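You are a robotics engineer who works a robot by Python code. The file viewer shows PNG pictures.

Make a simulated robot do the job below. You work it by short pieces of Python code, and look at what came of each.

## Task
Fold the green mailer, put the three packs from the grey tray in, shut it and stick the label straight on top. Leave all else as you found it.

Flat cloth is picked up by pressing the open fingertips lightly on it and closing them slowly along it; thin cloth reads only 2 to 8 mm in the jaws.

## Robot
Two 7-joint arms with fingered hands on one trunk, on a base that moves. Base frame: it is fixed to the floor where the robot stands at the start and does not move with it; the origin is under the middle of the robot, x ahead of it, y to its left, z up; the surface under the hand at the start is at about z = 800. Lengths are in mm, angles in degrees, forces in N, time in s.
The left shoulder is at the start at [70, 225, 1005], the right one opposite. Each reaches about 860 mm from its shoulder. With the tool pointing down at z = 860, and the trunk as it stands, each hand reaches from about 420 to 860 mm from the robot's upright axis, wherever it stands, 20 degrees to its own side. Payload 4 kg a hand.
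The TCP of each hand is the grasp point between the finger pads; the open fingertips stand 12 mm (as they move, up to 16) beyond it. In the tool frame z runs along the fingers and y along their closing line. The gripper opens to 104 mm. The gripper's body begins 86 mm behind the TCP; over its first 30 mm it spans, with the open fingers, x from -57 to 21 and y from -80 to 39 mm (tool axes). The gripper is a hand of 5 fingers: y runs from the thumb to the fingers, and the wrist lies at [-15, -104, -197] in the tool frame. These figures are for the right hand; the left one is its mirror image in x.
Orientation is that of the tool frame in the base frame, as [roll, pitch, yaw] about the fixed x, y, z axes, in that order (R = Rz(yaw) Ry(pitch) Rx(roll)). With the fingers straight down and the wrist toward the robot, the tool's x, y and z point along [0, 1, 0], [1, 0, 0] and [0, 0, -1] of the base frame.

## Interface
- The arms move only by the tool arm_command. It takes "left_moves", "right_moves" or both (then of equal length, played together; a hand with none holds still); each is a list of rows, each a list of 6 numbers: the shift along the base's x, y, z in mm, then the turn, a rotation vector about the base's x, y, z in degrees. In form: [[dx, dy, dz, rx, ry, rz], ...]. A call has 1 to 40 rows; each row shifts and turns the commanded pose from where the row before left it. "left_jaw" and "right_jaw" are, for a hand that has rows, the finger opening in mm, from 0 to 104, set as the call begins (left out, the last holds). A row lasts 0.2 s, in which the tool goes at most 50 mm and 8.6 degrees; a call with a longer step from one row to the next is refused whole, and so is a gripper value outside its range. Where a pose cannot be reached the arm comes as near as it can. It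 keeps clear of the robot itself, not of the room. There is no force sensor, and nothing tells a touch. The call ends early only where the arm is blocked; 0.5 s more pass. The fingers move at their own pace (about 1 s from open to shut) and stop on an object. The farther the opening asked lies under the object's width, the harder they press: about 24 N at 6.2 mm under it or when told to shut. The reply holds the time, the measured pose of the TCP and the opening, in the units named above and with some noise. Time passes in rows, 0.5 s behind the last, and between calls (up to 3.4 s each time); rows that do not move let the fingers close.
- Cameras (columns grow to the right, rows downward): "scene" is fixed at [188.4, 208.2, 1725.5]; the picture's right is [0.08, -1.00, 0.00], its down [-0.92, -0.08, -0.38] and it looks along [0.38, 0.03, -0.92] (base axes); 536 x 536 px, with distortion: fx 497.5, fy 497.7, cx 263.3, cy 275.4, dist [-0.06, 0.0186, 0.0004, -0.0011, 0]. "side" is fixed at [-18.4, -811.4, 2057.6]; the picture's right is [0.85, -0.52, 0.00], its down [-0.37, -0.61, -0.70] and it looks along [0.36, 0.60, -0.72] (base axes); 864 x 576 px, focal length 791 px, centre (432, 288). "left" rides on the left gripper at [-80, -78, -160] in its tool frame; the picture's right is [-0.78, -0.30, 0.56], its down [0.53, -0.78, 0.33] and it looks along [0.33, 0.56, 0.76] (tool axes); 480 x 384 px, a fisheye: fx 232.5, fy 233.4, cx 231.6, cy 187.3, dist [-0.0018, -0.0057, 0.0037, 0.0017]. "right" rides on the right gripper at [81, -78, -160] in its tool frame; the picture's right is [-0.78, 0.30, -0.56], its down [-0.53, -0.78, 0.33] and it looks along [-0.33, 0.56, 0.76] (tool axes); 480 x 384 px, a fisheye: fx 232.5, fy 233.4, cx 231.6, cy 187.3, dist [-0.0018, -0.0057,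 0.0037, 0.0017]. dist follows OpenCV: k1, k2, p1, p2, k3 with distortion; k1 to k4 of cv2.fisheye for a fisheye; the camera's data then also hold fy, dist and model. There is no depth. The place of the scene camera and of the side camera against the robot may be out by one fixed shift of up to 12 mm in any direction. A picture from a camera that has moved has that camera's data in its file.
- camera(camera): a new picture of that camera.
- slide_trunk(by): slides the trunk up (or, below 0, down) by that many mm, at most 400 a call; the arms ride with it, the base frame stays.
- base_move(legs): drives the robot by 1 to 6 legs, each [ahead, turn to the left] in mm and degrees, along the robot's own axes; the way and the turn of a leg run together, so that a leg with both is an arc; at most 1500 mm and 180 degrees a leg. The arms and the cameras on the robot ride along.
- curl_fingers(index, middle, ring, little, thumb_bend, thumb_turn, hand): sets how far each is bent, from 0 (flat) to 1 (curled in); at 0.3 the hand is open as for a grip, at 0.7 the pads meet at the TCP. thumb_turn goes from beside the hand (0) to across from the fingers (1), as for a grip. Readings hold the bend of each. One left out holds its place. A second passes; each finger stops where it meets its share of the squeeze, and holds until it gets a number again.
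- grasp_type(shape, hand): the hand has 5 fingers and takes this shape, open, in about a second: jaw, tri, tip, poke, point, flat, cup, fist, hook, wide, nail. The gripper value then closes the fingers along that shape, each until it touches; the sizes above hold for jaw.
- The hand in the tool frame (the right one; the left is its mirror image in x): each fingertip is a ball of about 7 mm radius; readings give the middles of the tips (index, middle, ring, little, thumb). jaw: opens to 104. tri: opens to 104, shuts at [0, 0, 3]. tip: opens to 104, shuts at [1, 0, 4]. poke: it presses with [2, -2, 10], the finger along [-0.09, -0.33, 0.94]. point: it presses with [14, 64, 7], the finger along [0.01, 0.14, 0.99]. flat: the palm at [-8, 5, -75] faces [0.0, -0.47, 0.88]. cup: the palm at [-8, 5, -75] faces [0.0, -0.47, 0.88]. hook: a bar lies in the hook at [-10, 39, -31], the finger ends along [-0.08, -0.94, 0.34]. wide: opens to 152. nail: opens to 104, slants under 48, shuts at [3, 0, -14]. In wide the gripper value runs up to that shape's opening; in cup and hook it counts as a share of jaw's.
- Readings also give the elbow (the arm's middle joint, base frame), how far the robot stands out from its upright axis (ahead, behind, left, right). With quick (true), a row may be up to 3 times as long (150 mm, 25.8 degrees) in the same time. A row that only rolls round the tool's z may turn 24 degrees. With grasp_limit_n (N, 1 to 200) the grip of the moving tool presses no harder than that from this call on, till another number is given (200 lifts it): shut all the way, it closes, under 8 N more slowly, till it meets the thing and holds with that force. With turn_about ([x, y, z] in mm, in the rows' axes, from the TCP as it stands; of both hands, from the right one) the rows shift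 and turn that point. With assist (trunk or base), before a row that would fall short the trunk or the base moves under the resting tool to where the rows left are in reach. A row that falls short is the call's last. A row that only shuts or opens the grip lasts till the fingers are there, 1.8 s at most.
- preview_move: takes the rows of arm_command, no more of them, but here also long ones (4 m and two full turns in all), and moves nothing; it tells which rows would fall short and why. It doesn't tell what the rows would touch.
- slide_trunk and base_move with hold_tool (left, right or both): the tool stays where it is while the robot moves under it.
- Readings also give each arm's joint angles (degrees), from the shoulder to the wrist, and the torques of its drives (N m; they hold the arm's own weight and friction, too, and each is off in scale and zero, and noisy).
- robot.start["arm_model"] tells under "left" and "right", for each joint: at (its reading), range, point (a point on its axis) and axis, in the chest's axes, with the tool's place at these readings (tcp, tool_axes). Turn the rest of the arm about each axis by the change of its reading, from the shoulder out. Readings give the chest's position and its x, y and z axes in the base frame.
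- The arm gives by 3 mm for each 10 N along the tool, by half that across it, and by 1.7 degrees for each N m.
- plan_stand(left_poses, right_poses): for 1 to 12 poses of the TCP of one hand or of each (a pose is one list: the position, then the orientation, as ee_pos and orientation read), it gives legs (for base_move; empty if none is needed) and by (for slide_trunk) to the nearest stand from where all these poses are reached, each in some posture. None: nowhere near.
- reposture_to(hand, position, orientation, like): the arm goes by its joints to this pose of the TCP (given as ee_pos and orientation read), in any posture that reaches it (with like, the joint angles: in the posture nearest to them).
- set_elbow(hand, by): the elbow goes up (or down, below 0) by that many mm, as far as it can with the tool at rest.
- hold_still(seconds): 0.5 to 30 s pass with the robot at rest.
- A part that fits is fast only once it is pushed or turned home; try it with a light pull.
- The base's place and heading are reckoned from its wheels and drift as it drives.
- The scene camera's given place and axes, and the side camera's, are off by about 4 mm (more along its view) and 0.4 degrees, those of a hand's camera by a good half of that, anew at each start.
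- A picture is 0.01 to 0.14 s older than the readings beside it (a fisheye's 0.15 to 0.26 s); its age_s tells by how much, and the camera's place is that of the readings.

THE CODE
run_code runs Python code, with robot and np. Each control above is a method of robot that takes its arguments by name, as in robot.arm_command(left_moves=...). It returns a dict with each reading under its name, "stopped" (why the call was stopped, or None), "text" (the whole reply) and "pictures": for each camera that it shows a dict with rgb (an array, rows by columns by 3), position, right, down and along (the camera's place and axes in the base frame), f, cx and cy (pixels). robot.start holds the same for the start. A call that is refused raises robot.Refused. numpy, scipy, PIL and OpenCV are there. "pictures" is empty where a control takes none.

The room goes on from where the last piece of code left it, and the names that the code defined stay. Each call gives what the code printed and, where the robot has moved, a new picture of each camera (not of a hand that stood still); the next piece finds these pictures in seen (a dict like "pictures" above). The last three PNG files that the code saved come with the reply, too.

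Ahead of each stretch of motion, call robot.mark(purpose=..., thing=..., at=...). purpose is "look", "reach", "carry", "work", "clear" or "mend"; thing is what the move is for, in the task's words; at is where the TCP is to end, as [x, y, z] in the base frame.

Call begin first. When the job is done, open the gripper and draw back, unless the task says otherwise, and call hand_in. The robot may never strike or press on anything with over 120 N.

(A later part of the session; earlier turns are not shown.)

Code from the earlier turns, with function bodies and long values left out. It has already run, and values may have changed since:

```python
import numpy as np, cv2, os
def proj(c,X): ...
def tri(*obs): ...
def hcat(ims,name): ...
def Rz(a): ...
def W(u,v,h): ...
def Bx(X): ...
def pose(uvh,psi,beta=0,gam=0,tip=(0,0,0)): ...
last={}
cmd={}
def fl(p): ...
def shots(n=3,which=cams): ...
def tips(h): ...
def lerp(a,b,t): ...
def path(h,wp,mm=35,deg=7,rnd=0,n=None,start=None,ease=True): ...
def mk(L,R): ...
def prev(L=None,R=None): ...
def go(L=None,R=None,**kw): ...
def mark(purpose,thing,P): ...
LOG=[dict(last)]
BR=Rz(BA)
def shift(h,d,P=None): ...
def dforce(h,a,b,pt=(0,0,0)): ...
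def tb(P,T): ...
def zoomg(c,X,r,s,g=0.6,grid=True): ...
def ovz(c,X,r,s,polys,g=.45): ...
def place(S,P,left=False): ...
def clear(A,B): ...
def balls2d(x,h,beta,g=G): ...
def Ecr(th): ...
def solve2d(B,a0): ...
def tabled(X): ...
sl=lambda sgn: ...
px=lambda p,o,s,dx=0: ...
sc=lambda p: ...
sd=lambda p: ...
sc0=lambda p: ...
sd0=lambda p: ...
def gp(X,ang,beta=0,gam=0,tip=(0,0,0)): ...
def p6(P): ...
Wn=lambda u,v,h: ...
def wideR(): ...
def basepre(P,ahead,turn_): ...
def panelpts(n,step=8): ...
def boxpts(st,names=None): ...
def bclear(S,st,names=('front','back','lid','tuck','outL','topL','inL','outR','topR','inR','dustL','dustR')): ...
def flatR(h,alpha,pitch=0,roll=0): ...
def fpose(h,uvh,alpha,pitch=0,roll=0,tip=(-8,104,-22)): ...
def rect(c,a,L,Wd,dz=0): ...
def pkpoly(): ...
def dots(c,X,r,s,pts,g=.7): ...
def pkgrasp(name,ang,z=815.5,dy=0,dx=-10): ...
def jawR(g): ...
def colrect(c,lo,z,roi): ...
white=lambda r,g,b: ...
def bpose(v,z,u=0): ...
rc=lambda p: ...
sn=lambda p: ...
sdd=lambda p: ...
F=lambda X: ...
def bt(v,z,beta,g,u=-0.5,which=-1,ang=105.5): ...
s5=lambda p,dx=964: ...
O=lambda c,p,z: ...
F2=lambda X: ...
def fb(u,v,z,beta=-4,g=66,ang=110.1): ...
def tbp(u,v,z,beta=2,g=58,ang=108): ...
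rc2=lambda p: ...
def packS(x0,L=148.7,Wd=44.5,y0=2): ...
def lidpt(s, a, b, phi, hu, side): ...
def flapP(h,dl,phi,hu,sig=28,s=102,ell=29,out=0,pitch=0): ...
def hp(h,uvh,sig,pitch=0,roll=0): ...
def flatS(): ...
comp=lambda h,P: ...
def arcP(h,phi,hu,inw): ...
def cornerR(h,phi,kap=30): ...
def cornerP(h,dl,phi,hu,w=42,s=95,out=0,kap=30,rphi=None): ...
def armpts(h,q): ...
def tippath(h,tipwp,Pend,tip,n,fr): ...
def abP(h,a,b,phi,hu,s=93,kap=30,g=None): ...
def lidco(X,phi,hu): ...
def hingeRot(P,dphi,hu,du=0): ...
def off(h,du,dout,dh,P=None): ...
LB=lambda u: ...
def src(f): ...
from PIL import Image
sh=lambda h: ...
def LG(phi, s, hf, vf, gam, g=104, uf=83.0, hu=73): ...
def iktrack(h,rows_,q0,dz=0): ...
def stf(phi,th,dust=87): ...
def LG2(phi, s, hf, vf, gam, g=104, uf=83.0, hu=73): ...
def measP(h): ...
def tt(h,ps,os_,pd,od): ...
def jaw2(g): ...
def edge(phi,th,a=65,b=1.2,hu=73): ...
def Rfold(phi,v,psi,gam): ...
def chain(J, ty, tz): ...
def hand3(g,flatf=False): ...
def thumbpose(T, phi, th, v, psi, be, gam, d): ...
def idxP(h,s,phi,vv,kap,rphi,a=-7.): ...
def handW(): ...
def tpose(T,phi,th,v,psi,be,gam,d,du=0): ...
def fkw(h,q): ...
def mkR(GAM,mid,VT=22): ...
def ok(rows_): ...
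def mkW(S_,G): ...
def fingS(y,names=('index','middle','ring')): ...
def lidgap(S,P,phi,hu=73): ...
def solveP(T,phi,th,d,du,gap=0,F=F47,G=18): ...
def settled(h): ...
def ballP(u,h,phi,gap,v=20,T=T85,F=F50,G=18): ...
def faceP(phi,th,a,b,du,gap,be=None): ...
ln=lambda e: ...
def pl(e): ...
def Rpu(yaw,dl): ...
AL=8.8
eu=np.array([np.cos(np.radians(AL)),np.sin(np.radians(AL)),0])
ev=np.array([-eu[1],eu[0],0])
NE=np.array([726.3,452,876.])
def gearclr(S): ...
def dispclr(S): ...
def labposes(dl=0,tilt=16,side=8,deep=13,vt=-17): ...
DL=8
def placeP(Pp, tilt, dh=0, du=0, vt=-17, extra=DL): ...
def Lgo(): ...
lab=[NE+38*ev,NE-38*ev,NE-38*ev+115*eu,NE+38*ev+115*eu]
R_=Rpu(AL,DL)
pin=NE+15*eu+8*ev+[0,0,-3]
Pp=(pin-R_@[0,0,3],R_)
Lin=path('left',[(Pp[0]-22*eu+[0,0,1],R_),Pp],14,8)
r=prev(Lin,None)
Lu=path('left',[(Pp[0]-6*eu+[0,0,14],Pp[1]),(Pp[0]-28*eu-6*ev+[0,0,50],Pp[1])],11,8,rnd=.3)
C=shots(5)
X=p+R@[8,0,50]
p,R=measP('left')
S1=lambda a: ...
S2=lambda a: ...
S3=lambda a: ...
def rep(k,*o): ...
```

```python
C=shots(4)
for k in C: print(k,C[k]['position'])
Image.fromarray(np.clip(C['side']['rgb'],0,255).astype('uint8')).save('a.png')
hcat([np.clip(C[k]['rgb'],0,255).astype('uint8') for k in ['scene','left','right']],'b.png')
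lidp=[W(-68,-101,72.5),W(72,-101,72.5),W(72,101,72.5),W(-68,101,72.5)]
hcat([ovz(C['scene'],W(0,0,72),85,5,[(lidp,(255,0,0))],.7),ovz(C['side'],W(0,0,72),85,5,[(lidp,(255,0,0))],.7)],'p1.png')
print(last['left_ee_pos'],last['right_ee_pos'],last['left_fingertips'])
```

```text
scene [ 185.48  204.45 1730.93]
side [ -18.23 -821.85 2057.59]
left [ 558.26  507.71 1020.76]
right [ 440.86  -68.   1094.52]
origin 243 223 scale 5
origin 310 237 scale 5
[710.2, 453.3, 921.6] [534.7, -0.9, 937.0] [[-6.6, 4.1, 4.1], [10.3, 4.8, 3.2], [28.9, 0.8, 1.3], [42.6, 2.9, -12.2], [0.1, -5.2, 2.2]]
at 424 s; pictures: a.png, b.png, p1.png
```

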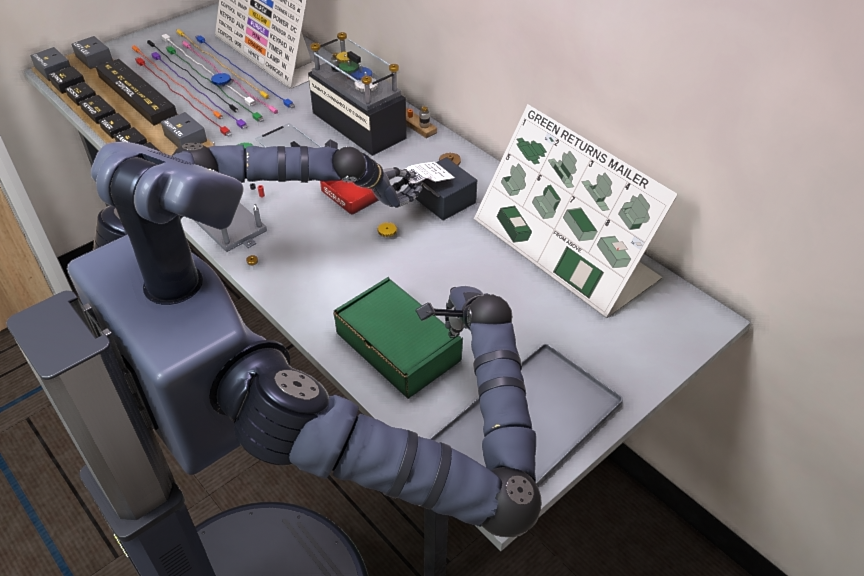

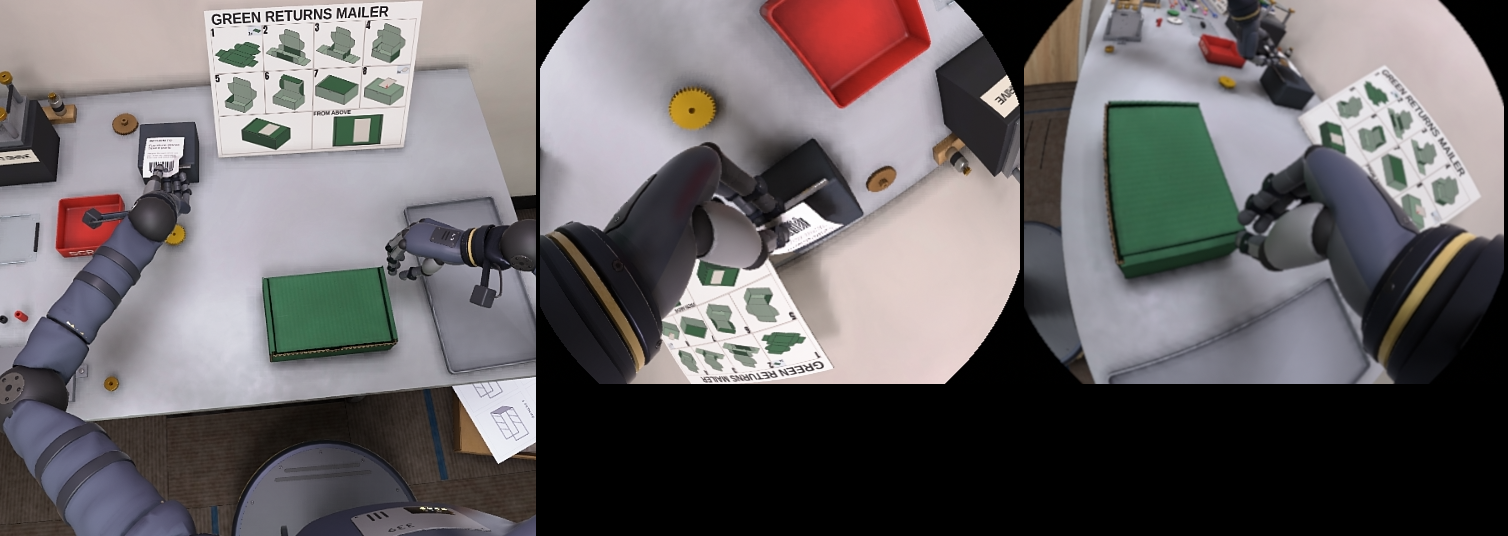

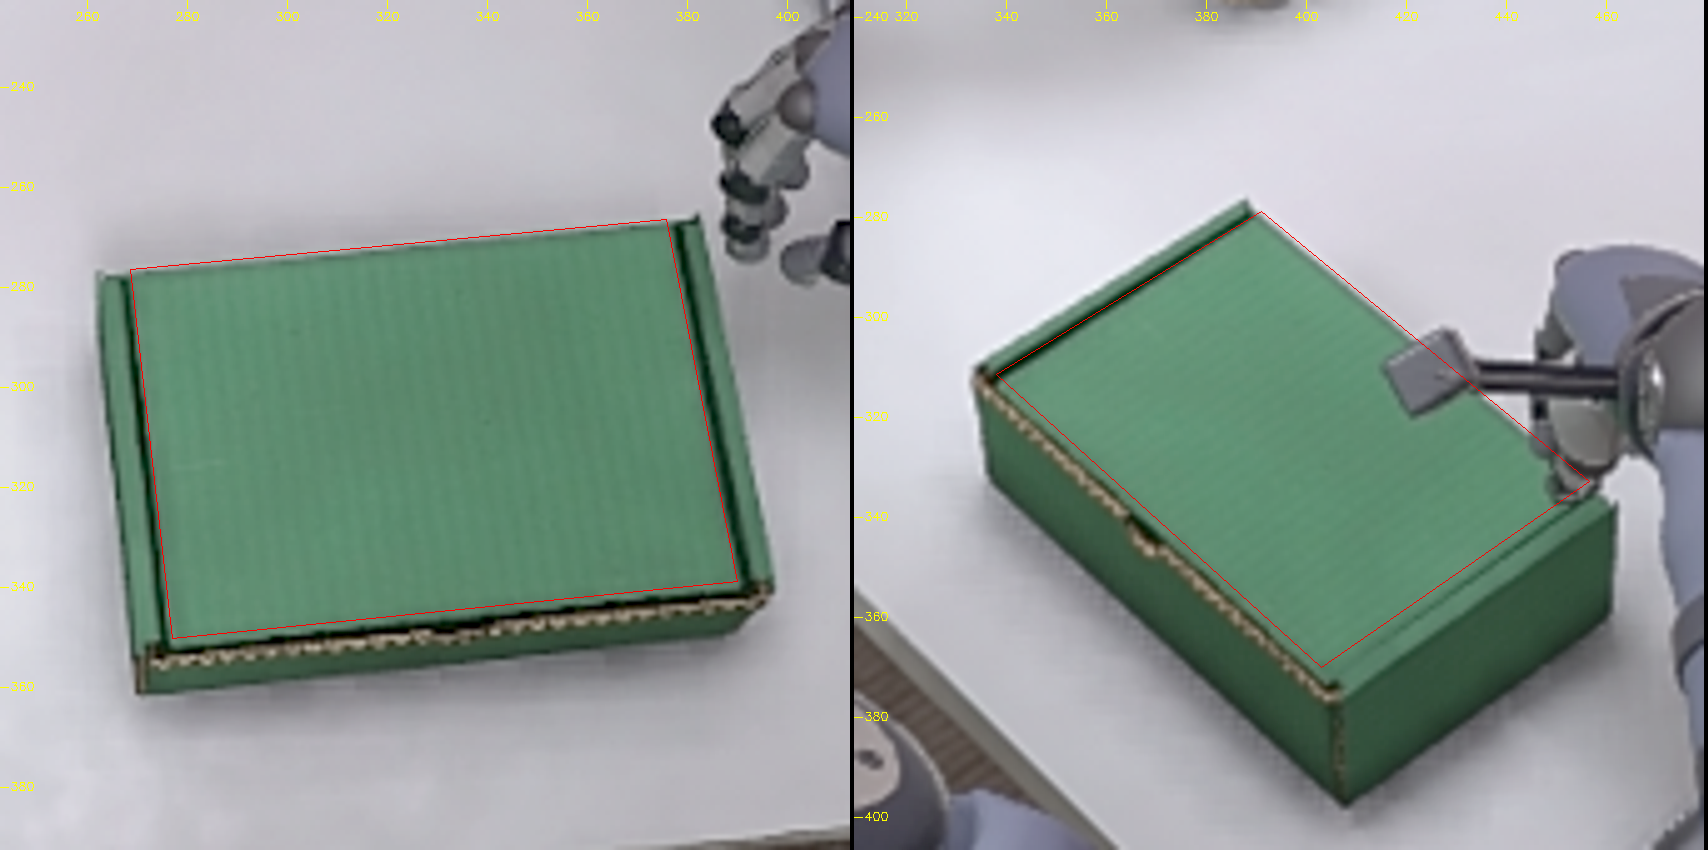

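```python
def crop(c,x0,y0,x1,y1,s,g=1):
    im=Image.fromarray(np.clip(c['rgb'],0,255).astype('uint8')).crop((x0,y0,x1,y1)).resize(((x1-x0)*s,(y1-y0)*s),Image.BICUBIC)
    return ((np.array(im)/255.)**g*255).astype('uint8')
hcat([crop(C['scene'],205,55,420,160,5),crop(C['side'],540,215,650,315,6)],'a.png')
hcat([crop(C['scene'],125,120,205,200,9),crop(C['side'],385,145,465,215,9)],'b.png')
hcat([crop(C['left'],170,150,330,290,6)],'p1.png')
```

```text
at 424 s; pictures: a.png, b.png, p1.png
```

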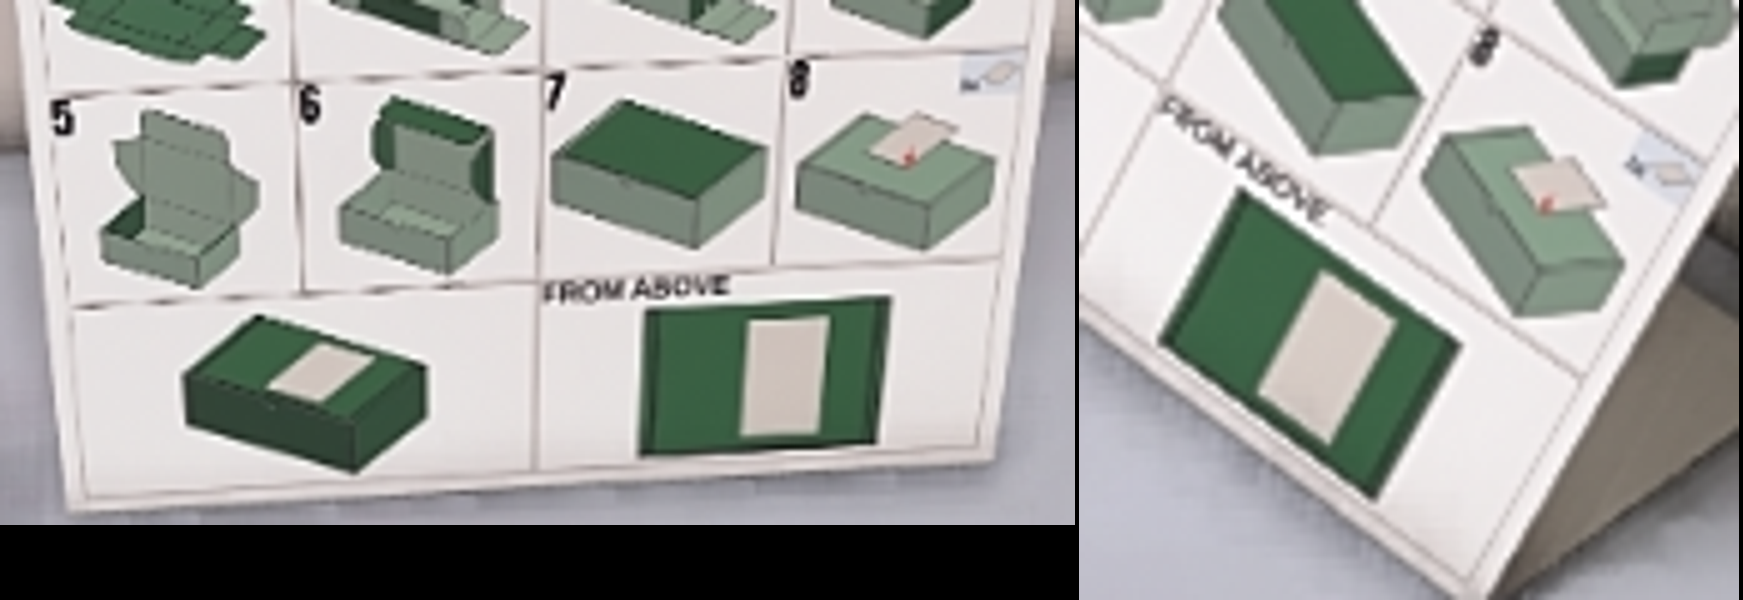

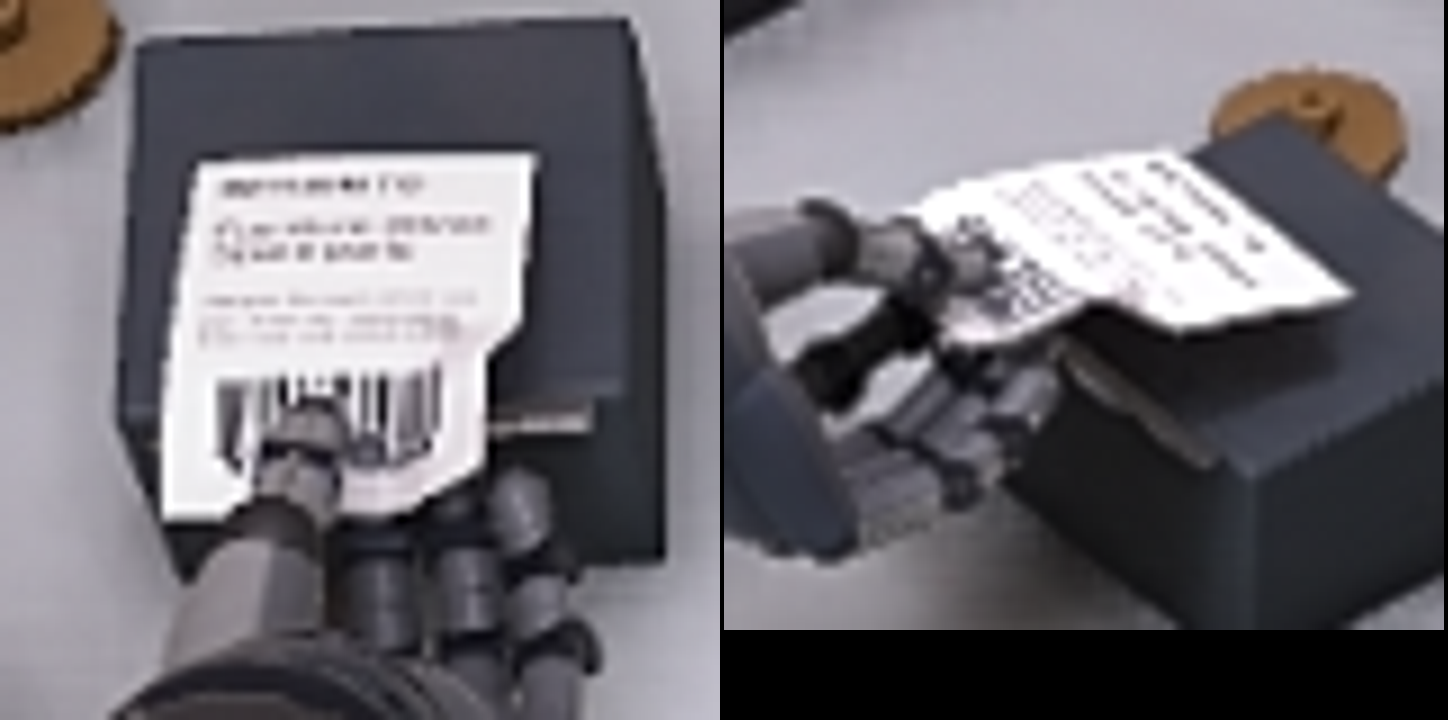

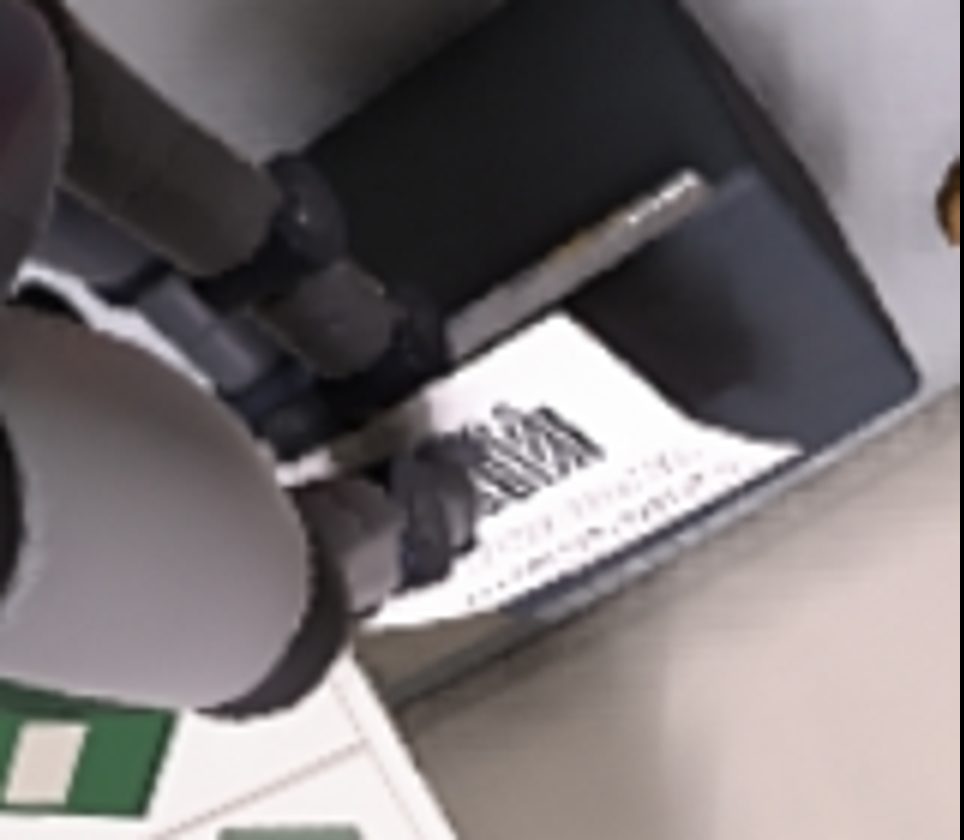

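```python
from scipy.ndimage import map_coordinates as mc
def samp(c,P,ch=None):
    q=proj(c,np.array(P));im=c['rgb'].astype(float);im=im.mean(2) if ch is None else im@np.array(ch,float)
    return mc(im,[q[:,1],q[:,0]],order=3)
def edge(c,axis,pos,rng,h,kind,w=6,ch=None,n=24):
    # axis 'u': edge at u=pos running along v ; axis 'v': edge at v=pos running along u
    out=[];s=np.arange(-w,w+.01,.1)
    for t in np.linspace(*rng,n):
        pr=0
        for dt in (-1.5,0,1.5):
            hh=h(t+dt,pos+s) if callable(h) else np.full(len(s),h)
            P=[W(pos+x,t+dt,z) if axis=='u' else W(t+dt,pos+x,z) for x,z in zip(s,hh)];pr=pr+samp(c,P,ch)
        g={'up':np.gradient(pr),'down':-np.gradient(pr),'dark':-pr}[kind]
        i=g.argmax();th=g.max()-.35*(g.max()-g.min());j0=j1=i
        while j0>0 and g[j0-1]>th:j0-=1
        while j1<len(g)-1 and g[j1+1]>th:j1+=1
        ww=g[j0:j1+1]-th;out.append((t,pos+(s[j0:j1+1]*ww).sum()/ww.sum()))
    o=np.array(out);k=np.ones(len(o),bool)
    for _ in range(3):
        p=np.polyfit(o[k,0],o[k,1],1);r=o[:,1]-np.polyval(p,o[:,0]);k=abs(r)<max(.3,2*r[k].std())
    ang=np.degrees(np.arctan(p[0]))*(-1 if axis=='u' else 1)
    return dict(pos=round(float(np.polyval(p,np.mean(rng))),1),ang=round(float(ang),2),sd=round(float(r[k].std()),2),n=int(k.sum()))
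def lidedges(C):
    for k in ['scene','side','right']:
        if k not in C: continue
        c=C[k];print(k)
        print(' far ',edge(c,'u',71,(-90,90) if k!='side' else (10,90),72.5,'up',7,(1,0,1)))
        print(' gapL',edge(c,'v',102,(-60,60),72.5,'dark',6))
        print(' gapR',edge(c,'v',-104,(-60,60),72.5,'dark',6))
        print(' near',edge(c,'u',-71,(-90,90),72.5,'up',5,(-1,1,0)))
lidedges(C)
```

```text
scene
 far  {'pos': 70.9, 'ang': 0.08, 'sd': 0.22, 'n': 23}
 gapL {'pos': 103.7, 'ang': 0.02, 'sd': 0.14, 'n': 24}
 gapR {'pos': -104.4, 'ang': -0.24, 'sd': 0.11, 'n': 23}
 near {'pos': -71.5, 'ang': 0.15, 'sd': 0.33, 'n': 24}
side
 far  {'pos': 70.7, 'ang': 0.16, 'sd': 0.12, 'n': 24}
 gapL {'pos': 101.5, 'ang': 1.02, 'sd': 0.1, 'n': 24}
 gapR {'pos': -106.8, 'ang': 0.4, 'sd': 0.11, 'n': 22}
 near {'pos': -72.5, 'ang': 0.04, 'sd': 0.14, 'n': 20}
right
 far  {'pos': 68.6, 'ang': 0.07, 'sd': 0.11, 'n': 23}
 gapL {'pos': 98.7, 'ang': 0.66, 'sd': 0.14, 'n': 23}
 gapR {'pos': -108.1, 'ang': 0.35, 'sd': 0.08, 'n': 23}
 near {'pos': -72.0, 'ang': -0.08, 'sd': 0.15, 'n': 23}
at 424 s; pictures: none, as the robot has not moved
```

```python
print(last['right_fingertips'])
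Ef=np.array([7,7.5,102.])
def layP(th,dh=0,ue=57.5,vt=-19,yaw=1.0,roll=0):
    Rh=BR@Rz(yaw)@Rpu(0,th)@Rz(roll)
    return (W(ue,vt,72.5+dh)-Rh@Ef,Rh)
for th in [10,12,14,16,18]:
    P=layP(th)
    print(th,np.round(Bx(P[0]),1),[bclear(place(hand3(g)[0],P,True),stf(0,90)) for g in (0,12)])
```

```text
[[6.2, 9.0, 4.1], [-11.4, 10.1, 4.1], [-27.1, 9.7, -0.5], [-43.5, 11.8, -11.8], [-0.4, -9.7, 2.4]]
10 [-41.8 -13.7  97.6] [(-8, 'lid'), (-7, 'front')]
12 [-40.8 -13.7 101. ] [(-9, 'front'), (-8, 'lid')]
14 [-39.8 -13.7 104.5] [(-7, 'lid'), (-7, 'front')]
16 [-38.6 -13.7 107.8] [(-3, 'lid'), (-5, 'lid')]
18 [-37.3 -13.7 111.2] [(2, 'lid'), (-1, 'lid')]
at 424 s; pictures: none, as the robot has not moved
```

```python
for th in [18,20,22,24,26]:
    P=layP(th);S=place(hand3(12)[0],P,True);B=np.array([Bx(x) for x in S[0]]);lo=B[:,2]-S[1];i=np.argsort(lo)[:3]
    print(th,np.round(Bx(P[0]),1),bclear(S,stf(0,90)),[(np.round(B[j]).tolist(),round(S[1][j],1),np.round(hand3(12)[0][j][0]).tolist()) for j in i])
TH=22
Ph=layP(TH,22)
mid=lerp(cmd['left'],Ph,.5);mid=(mid[0]+np.array([-15,0,12]),mid[1])
L=path('left',[mid,Ph],mm=40,deg=6,rnd=.45)
print(len(L))
def labpts(P): return P[0]+np.array([(-33,3,-8),(-32,7,103),(46,8,101),(40,-15,13)])@P[1].T
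SR=place(hand3(4)[0],cmd['right'])
for P in L:
    S=place(hand3(0)[0],P,True)
    print(np.round(P[0]),round(dispclr(S)),round(gearclr(S)),bclear(S,stf(0,90)),round(clear(S,SR)),np.round(labpts(P)[:,2]))
r=prev(L=L+path('left',[layP(TH,0),shift('left',(-70,10,25),layP(TH,0))],start=Ph))
```

```text
18 [-37.3 -13.7 111.2] (-1, 'lid') [([-81.0, -21.0, 78.0], np.float64(9.0), [-6.0, 45.0, -32.0]), ([-81.0, -21.0, 78.0], np.float64(9.0), [-6.0, 45.0, -32.0]), ([-74.0, -21.0, 80.0], np.float64(8.8), [-7.0, 41.0, -25.0])]
20 [-35.9 -13.6 114.4] (3, 'lid') [([-81.0, -21.0, 83.0], np.float64(9.0), [-6.0, 45.0, -32.0]), ([-81.0, -21.0, 83.0], np.float64(9.0), [-6.0, 45.0, -32.0]), ([-73.0, -21.0, 84.0], np.float64(8.8), [-7.0, 41.0, -25.0])]
22 [-34.4 -13.6 117.7] (8, 'lid') [([-81.0, -21.0, 88.0], np.float64(9.0), [-6.0, 45.0, -32.0]), ([-81.0, -21.0, 88.0], np.float64(9.0), [-6.0, 45.0, -32.0]), ([-73.0, -21.0, 89.0], np.float64(8.8), [-7.0, 41.0, -25.0])]
24 [-32.7 -13.6 120.8] (12, 'lid') [([-80.0, -21.0, 92.0], np.float64(9.0), [-6.0, 45.0, -32.0]), ([-80.0, -21.0, 92.0], np.float64(9.0), [-6.0, 45.0, -32.0]), ([-72.0, -21.0, 93.0], np.float64(8.8), [-7.0, 41.0, -25.0])]
26 [-31.  -13.5 124. ] (17, 'lid') [([-79.0, -21.0, 97.0], np.float64(9.0), [-6.0, 45.0, -32.0]), ([-79.0, -21.0, 97.0], np.float64(9.0), [-6.0, 45.0, -32.0]), ([-71.0, -21.0, 98.0], np.float64(8.8), [-7.0, 41.0, -25.0])]
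13
[698. 437. 925.] 58 62 (161, 'outL') 326 [923. 903. 902. 938.]
[675. 409. 929.] 84 66 (126, 'outL') 302 [927. 904. 904. 941.]
[652. 380. 932.] 111 80 (94, 'outL') 274 [930. 906. 905. 944.]
[629. 351. 934.] 138 102 (64, 'outL') 246 [933. 906. 906. 946.]
[606. 321. 937.] 169 124 (44, 'outL') 218 [935. 906. 906. 948.]
[584. 292. 938.] 201 151 (36, 'outL') 192 [937. 906. 906. 950.]
[562. 262. 940.] 235 182 (25, 'outL') 168 [939. 906. 905. 951.]
[540. 232. 941.] 270 214 (26, 'topL') 149 [941. 905. 905. 952.]
[519. 201. 942.] 305 247 (28, 'lid') 125 [942. 904. 904. 953.]
[498. 171. 943.] 340 281 (30, 'lid') 102 [943. 903. 903. 953.]
[477. 140. 943.] 376 315 (30, 'lid') 86 [943. 901. 900. 952.]
[457. 109. 942.] 411 349 (31, 'lid') 82 [942. 898. 898. 952.]
[447.  93. 942.] 429 367 (31, 'lid') 85 [942. 897. 897. 951.]
PREVIEW: every row is in reach
left fingertips at the last pose, as now bent (base frame): [[377.0, 98.0, 939.0], [379.0, 81.0, 938.0], [382.0, 63.0, 943.0], [373.0, 46.0, 946.0], [380.0, 91.0, 948.0]]
at 424 s; pictures: scene, side
```

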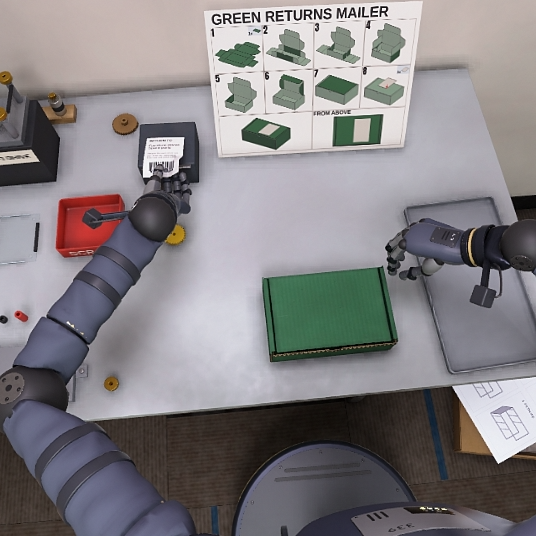

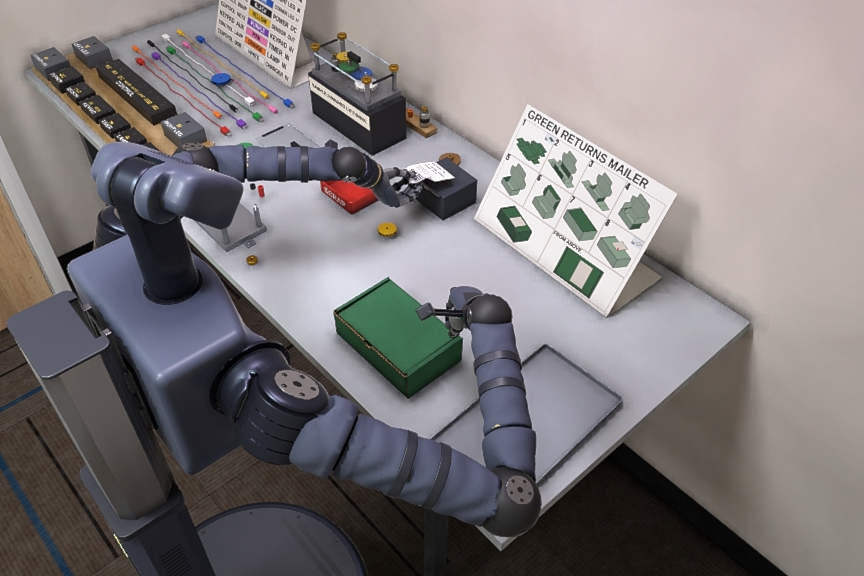

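```python
mid=lerp(cmd['left'],Ph,.55);mid=(mid[0]+np.array([-10,0,32]),mid[1])
L=path('left',[mid,Ph],mm=38,deg=6,rnd=.45)
print([round(labpts(P)[:,2].min()) for P in L])
r=prev(L=L)
if 'short' not in r['text']:
    mark('carry','label',L);r=go(L=L)
    print(last['left_ee_pos'],np.round(cmd['left'][0],1),last['left_joint angles'],last['left_fingertips'])
    C=shots(4)
    lp=labpts(measP('left'));tgt=[W(-57.5,-19+37.5,72.5),W(57.5,-19+37.5,72.5),W(57.5,-19-37.5,72.5),W(-57.5,-19-37.5,72.5)]
    hcat([ovz(C['scene'],W(10,-19,90),55,7,[(lp,(255,0,0)),(tgt,(255,255,0))],1),ovz(C['side'],W(10,-19,90),55,7,[(lp,(255,0,0)),(tgt,(255,255,0))],1)],'p1.png')
    hcat([ovz(C['right'],W(10,-19,90),90,4,[(lp,(255,0,0)),(tgt,(255,255,0))],1),ovz(C['left'],W(10,-19,90),90,4,[(lp,(255,0,0)),(tgt,(255,255,0))],1)],'p2.png')
```

```text
[904, 908, 912, 915, 916, 917, 916, 916, 914, 912, 906, 900, 897]
PREVIEW: every row is in reach
left fingertips at the last pose, as now bent (base frame): [[447.0, 101.0, 936.0], [450.0, 84.0, 935.0], [453.0, 66.0, 940.0], [443.0, 49.0, 943.0], [450.0, 94.0, 945.0]]
t 427.1 stopped None
  left box [-37.6 -11.8 138.6] err(box) [-3.2  1.8 -1.1] [-0.2 -0.1 -0. ] gap 0.2 q [  78.   13.  -95.  127. -133.  104.  113.]
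  right box [  34.6 -122.6  134.6] err(box) [-0.7  2.3 -0.4] [-0.1 -0.1 -0.3] gap 3.2 q [ 58.  52. -62. 113.  79. -53.   5.]
[443.4, 94.6, 941.0] [446.9  93.4 942.1] [77.8, 13.4, -95.0, 127.4, -132.7, 104.2, 112.8] [[-5.5, 2.5, 4.8], [10.3, 4.8, 3.2], [28.9, 0.8, 1.3], [42.6, 2.9, -12.2], [0.1, -5.2, 2.2]]
origin 284 243 scale 7
origin 350 264 scale 7
origin 66 69 scale 4
origin 161 130 scale 4
at 427 s; pictures: scene, left, side, p1.png, p2.png
```

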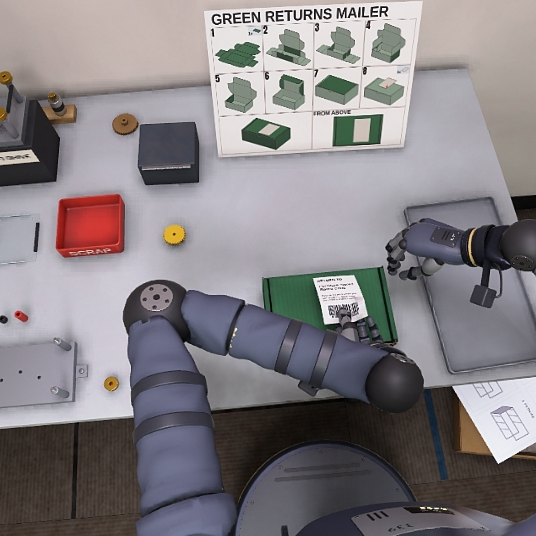

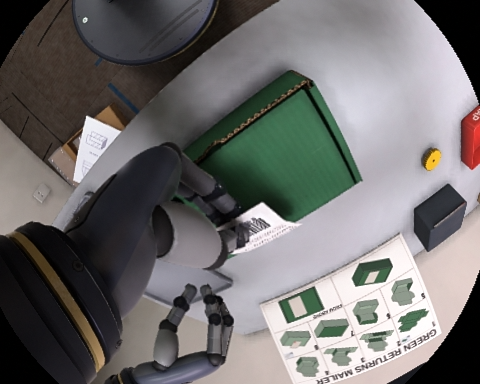

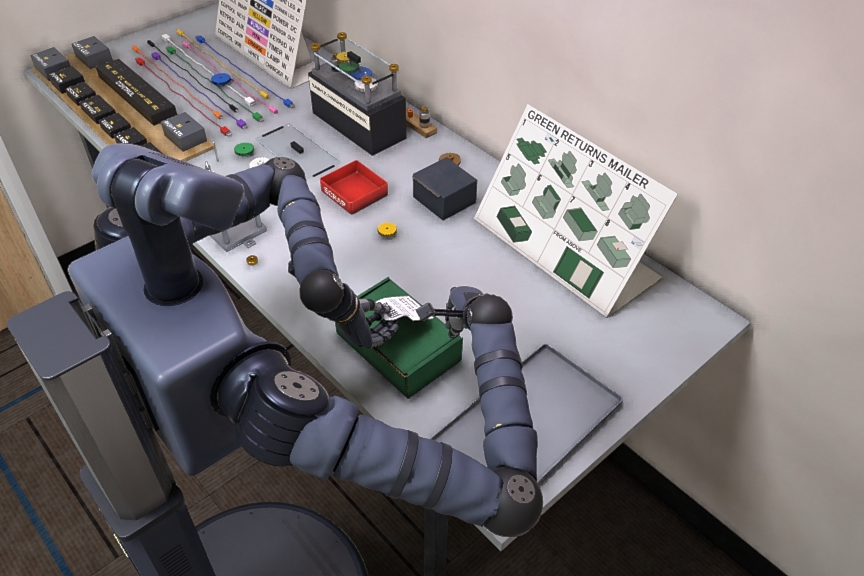

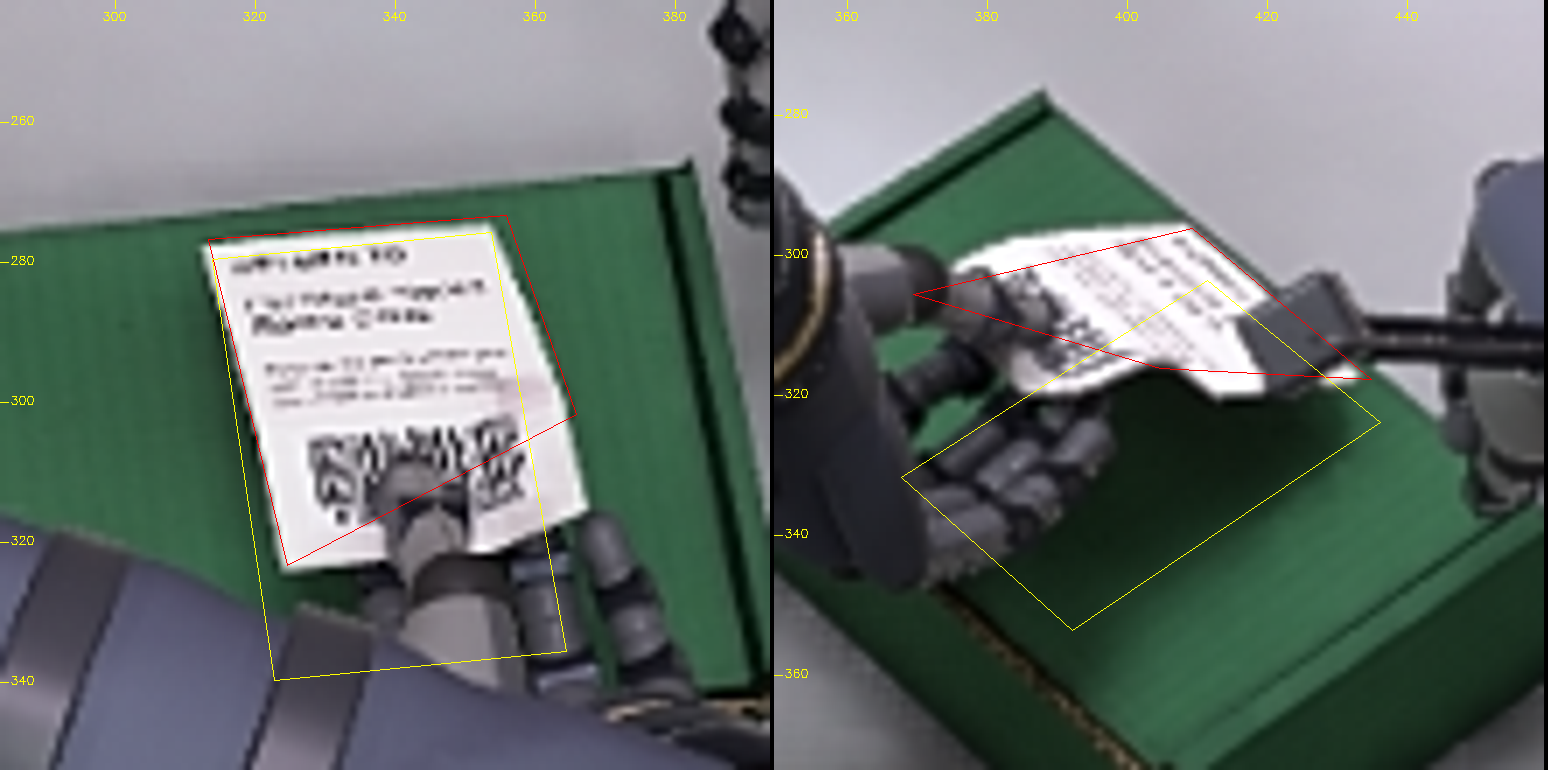

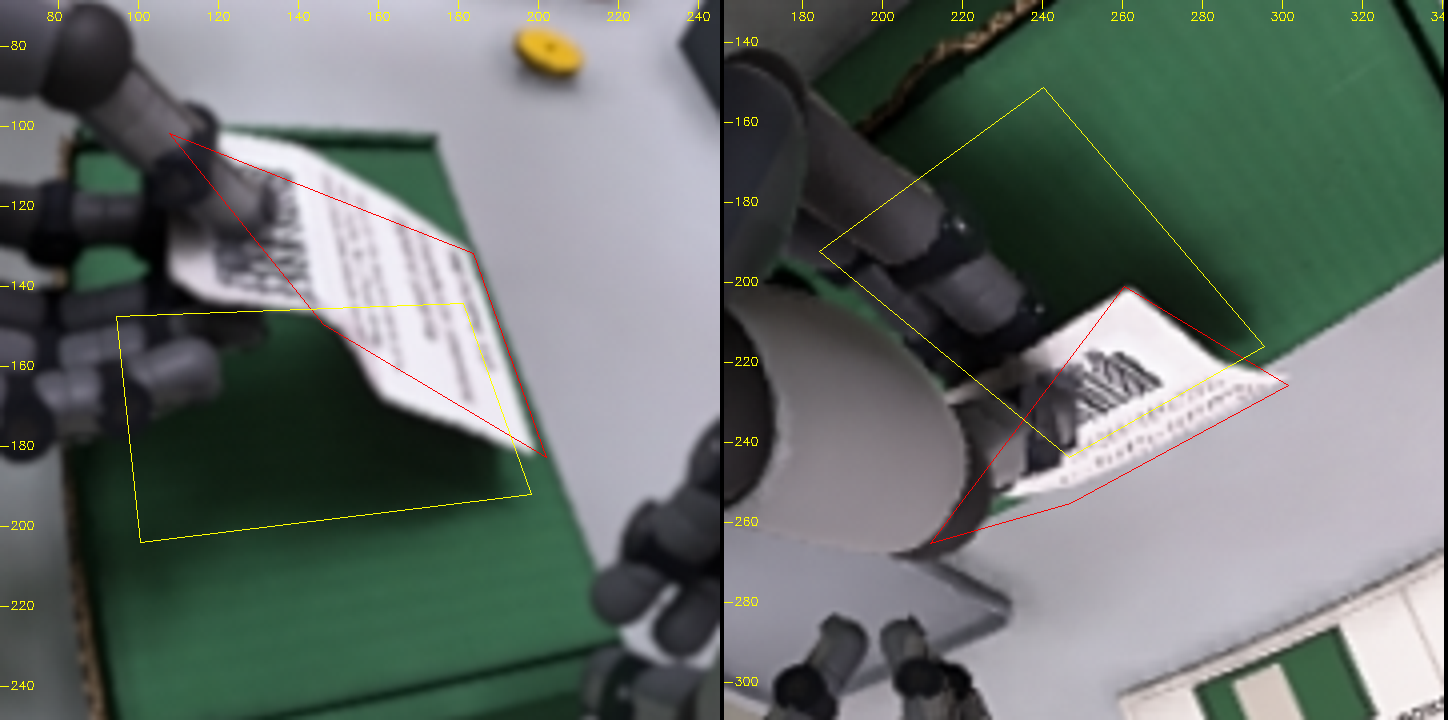

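```python
s_,d_,r_=C['scene'],C['side'],C['right']
for nm,o in dict(BL=[(312.5,277.2),(409.2,295.2),(183.2,131.5)],BR=[(353.8,274.5),(433.5,317.6),(199.7,182.3)]).items():
    X,e=tri((s_,o[0]),(d_,o[1]));print(nm,'scene+side',np.round(Bx(X),1),e)
    X,e=tri((s_,o[0]),(d_,o[1]),(r_,o[2]));print(nm,'all',np.round(Bx(X),1),e)
print([np.round(Bx(x),1) for x in lp])
for h in (92,95):
  print('h',h)
  for k in ['scene','right']:
    print(k,' far ',edge(C[k],'u',53,(-50,12),h,'down',7,(1,0,1),16))
  print('side far',edge(C['side'],'u',53,(-10,14),h,'down',7,(1,0,1),10))
print(robot.start['arm_model']['left'])
print(last['left_ee_pos'],last['left_elbow'] if 'left_elbow' in last else [k for k in last])
```

```text
BL scene+side [54.7 23.2 94.6] [array([ 0.1, -0.5]), array([-0.4,  0.2])]
BL all [55.  23.2 93.4] [array([ 0. , -0.4]), array([-0.3,  0.6]), array([ 0.3, -0.5])]
BR scene+side [ 53.1 -52.8  91.3] [array([ 0. , -0.2]), array([-0.1,  0.1])]
BR all [ 53.3 -53.   90.6] [array([ 0. , -0.1]), array([-0. ,  0.3]), array([ 0. , -0.5])]
[array([-46.7,  21.1, 138.7]), array([54.8, 21.7, 93.6]), array([ 53.9, -56.4,  93.7]), array([-19.2, -51.4, 147.8])]
h 92
scene  far  {'pos': 53.6, 'ang': -1.62, 'sd': 0.15, 'n': 15}
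right  far  {'pos': 53.4, 'ang': -1.76, 'sd': 0.1, 'n': 15}
side far {'pos': 55.2, 'ang': -0.84, 'sd': 0.12, 'n': 10}
h 95
scene  far  {'pos': 52.4, 'ang': -1.68, 'sd': 0.15, 'n': 15}
right  far  {'pos': 51.6, 'ang': -1.55, 'sd': 0.13, 'n': 16}
side far {'pos': 53.4, 'ang': -0.47, 'sd': 0.12, 'n': 10}
{'at': [10.41, 68.6, 32.45, 119.01, 75.04, -102.63, 16.69], 'range': [[-66.0, 170.0], [-23.0, 147.0], [-147.0, 147.0], [2.0, 144.0], [-164.0, 164.0], [-115.0, 115.0], [-172.0, 172.0]], 'point': [[69.9, 154.8, 0.1], [69.9, 224.8, 0.1], [76.4, 317.0, -35.4], [106.4, 536.0, -105.3], [175.7, 526.4, -32.3], [305.3, 467.3, 123.1], [338.4, 467.3, 79.2]], 'axis': [[0.0, -1.0, -0.0002], [0.9835, 0.0, 0.1809], [-0.066, -0.9311, 0.3586], [0.6698, -0.3077, -0.6757], [-0.6148, 0.2804, -0.7371], [-0.2293, -0.9578, -0.1731], [-0.6019, -0.0002, 0.7986]], 'slides': [False, False, False, False, False, False, False], 'tcp': [409.8, 452.3, -74.1], 'tool_axes': [[0.0, 1.0, 0.0002], [1.0, 0.0, 0.0001], [0.0001, 0.0002, -1.0]]}
[443.4, 94.6, 941.0] [364.3, 357.0, 1112.8]
at 427 s; pictures: none, as the robot has not moved
```

```python
# left: corrected touch-down pose (shift far edge by +3,-4,-19.5; level it by -2 deg roll)
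P0=cmd['left'];Ew=P0[0]+P0[1]@Ef
Rl=P0[1]@Rz(-2);PL1=(Ew+BR@np.array([3,-4,-19.5])-Rl@Ef,Rl)
SL=place(hand3(0)[0],PL1,True);print('L',np.round(Bx(PL1[0]),1),bclear(place(hand3(12)[0],PL1,True),stf(0,90)))
TM=(-2.6,9.5,4.1)  # middle between index and middle tips
RT=last['right_fingertips']
for psi,b in [(15,-12),(25,-12),(35,-12),(25,-6),(35,-6)]:
    Pp_=pose((48,-19,79.5),psi,b,0,TM)
    print(psi,b,tb(Pp_,RT).tolist(),'clr',round(clear(SL,place(hand3(4)[0],Pp_))))
    R=path('right',[shift('right',(0,0,25),Pp_),Pp_,shift('right',(-98,0,0),Pp_),shift('right',(-98,24,0),Pp_),shift('right',(0,24,0),Pp_),shift('right',(0,-24,0),Pp_),shift('right',(-98,-24,0),Pp_)],mm=45,deg=8)
    print('   ',len(R),robot.preview_move(**mk(None,R))['text'][:200])
```

```text
L [-31.5 -17.3 119.9] (10, 'lid')
15 -12 [[45.0, -11.0, 80.0], [51.0, -27.0, 79.0], [55.0, -42.0, 84.0], [64.0, -57.0, 95.0], [30.0, -22.0, 85.0]] clr 30
    15 right hand would fall short: row 8, 9 (row 8: the arm would meet the other arm; short by 4.0 mm and 0.0 degrees; the last pose is in reach with the trunk moved by -50.0 mm; with assist the robot looks
25 -12 [[44.0, -11.0, 80.0], [52.0, -27.0, 79.0], [59.0, -41.0, 84.0], [70.0, -54.0, 95.0], [30.0, -25.0, 85.0]] clr 31
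    14 right hand would fall short: row 8 (row 8: the arm would meet the other arm; short by 27.0 mm and 0.0 degrees; another posture of the arm reaches the last pose; with assist the robot looks for a place
35 -12 [[43.0, -12.0, 80.0], [54.0, -26.0, 79.0], [63.0, -38.0, 84.0], [76.0, -49.0, 95.0], [32.0, -28.0, 85.0]] clr 32
    14 right hand would fall short: row 8 (row 8: the arm would meet the other arm; short by 27.0 mm and 0.0 degrees; another posture of the arm reaches the last pose; with assist the robot looks for a place
25 -6 [[44.0, -11.0, 80.0], [52.0, -27.0, 79.0], [59.0, -41.0, 84.0], [69.0, -54.0, 95.0], [30.0, -25.0, 83.0]] clr 26
    14 right hand would fall short: row 7, 8 (row 7: the arm would meet the other arm; short by 19.0 mm and 0.0 degrees; the last pose is in reach with the trunk moved by -50.0 mm; with assist the robot look
35 -6 [[43.0, -12.0, 80.0], [54.0, -26.0, 79.0], [63.0, -39.0, 84.0], [75.0, -50.0, 95.0], [31.0, -28.0, 83.0]] clr 28
    13 right hand would fall short: row 7 (row 7: the arm would meet the other arm; short by 25.0 mm and 0.0 degrees; another posture of the arm reaches the last pose; with assist the robot looks for a place
at 427 s; pictures: scene, side
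```

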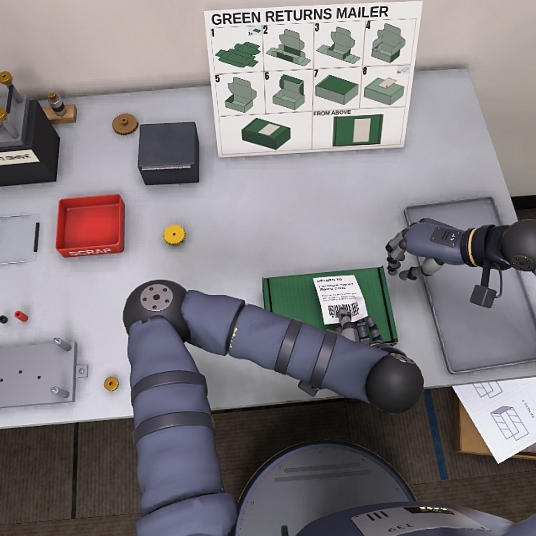

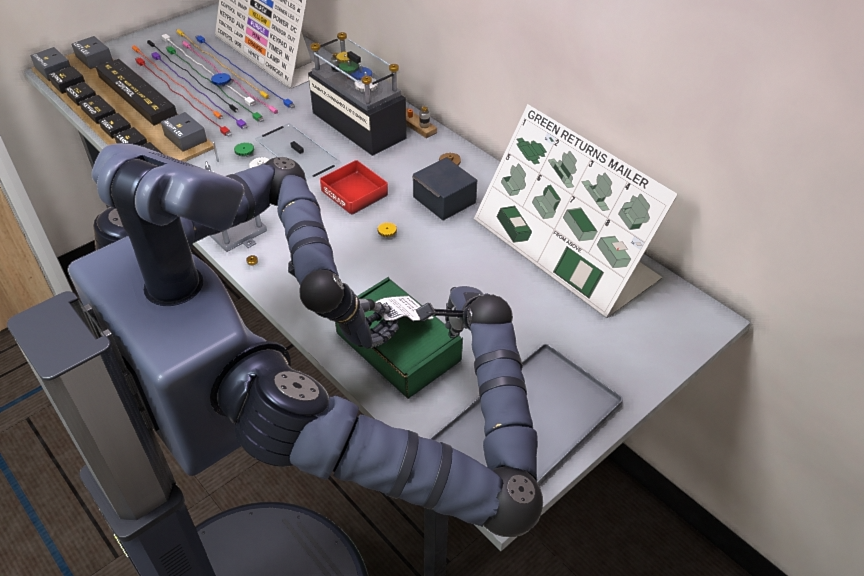

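```python
PSI,BET=22,-12
def RP(u,v,h): return pose((u,v,h),PSI,BET,0,TM)
Ra=path('right',[RP(49,-32,112),RP(48,-19,97),RP(48,-19,86)],mm=26,deg=7,rnd=.4)
Rb=[RP(48,-19,82),RP(48,-19,79),RP(48,-19,77.5)]
La=path('left',[PL1],n=4)
La=La+[PL1]*(len(Ra)-len(La));Lb=[shift('left',(d,0,0),PL1) for d in (1,2,2.5)]
L,R=La+Lb,Ra+Rb
print(len(L),len(R),[round(clear(place(hand3(0)[0],a,True),place(hand3(4)[0],b))) for a,b in zip(L,R)])
print([tb(b,[RT[4]])[0].tolist() for b in R])
r=prev(L=L,R=R)
if 'short' not in r['text']:
    robot.mark(purpose='work',thing='label',at=fl(R[-1][0]));i0=len(LOG)-1;r=go(L=L,R=R)
    print(np.round([Bx(t) for t in tips('right')],1))
    C=shots(3)
    hcat([ovz(C['scene'],W(10,-19,90),55,7,[(tgt,(255,255,0))],1),ovz(C['side'],W(10,-19,90),55,7,[(tgt,(255,255,0))],1)],'p1.png')
    hcat([ovz(C['right'],W(20,-19,80),100,4,[(tgt,(255,255,0))],.8),ovz(C['left'],W(10,-19,90),90,4,[(tgt,(255,255,0))],.8)],'p2.png')
```

```text
10 10 [80, 64, 51, 49, 40, 32, 31, 29, 28, 28]
[[29.0, -123.0, 130.0], [30.0, -105.0, 127.0], [30.0, -86.0, 125.0], [30.0, -67.0, 121.0], [30.0, -46.0, 115.0], [30.0, -27.0, 104.0], [30.0, -24.0, 92.0], [30.0, -24.0, 88.0], [30.0, -24.0, 85.0], [30.0, -24.0, 83.0]]
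PREVIEW: every row is in reach
left fingertips at the last pose, as now bent (base frame): [[454.0, 97.0, 917.0], [456.0, 81.0, 916.0], [459.0, 64.0, 921.0], [450.0, 47.0, 924.0], [456.0, 92.0, 925.0]]
right fingertips at the last pose, as now bent (base frame): [[524.0, 111.0, 880.0], [534.0, 97.0, 880.0], [543.0, 84.0, 884.0], [556.0, 73.0, 895.0], [512.0, 96.0, 885.0]]
t 429.5 stopped None
  left box [-28.5 -15.2 117.6] err(box) [ 0.5  2.1 -2.3] [-0.3  0.2  0. ] gap 0.2 q [  79.   14. -100.  125. -134.   98.  115.]
  right box [ 39.5 -17.4  85.6] err(box) [0.3 2.4 2.1] [ 0.1 -0.2  0.2] gap 4.0 q [ 66.  21. -75. 103.  49. -84.  53.]
[[ 42.4  -9.7  80.5]
 [ 52.2 -24.5  79.5]
 [ 58.6 -38.9  84.1]
 [ 68.9 -52.4  94.7]
 [ 30.4 -21.5  85.2]]
origin 284 243 scale 7
origin 350 264 scale 7
origin 107 143 scale 4
origin 164 138 scale 4
at 429 s; pictures: scene, right, left, side, p1.png, p2.png
```

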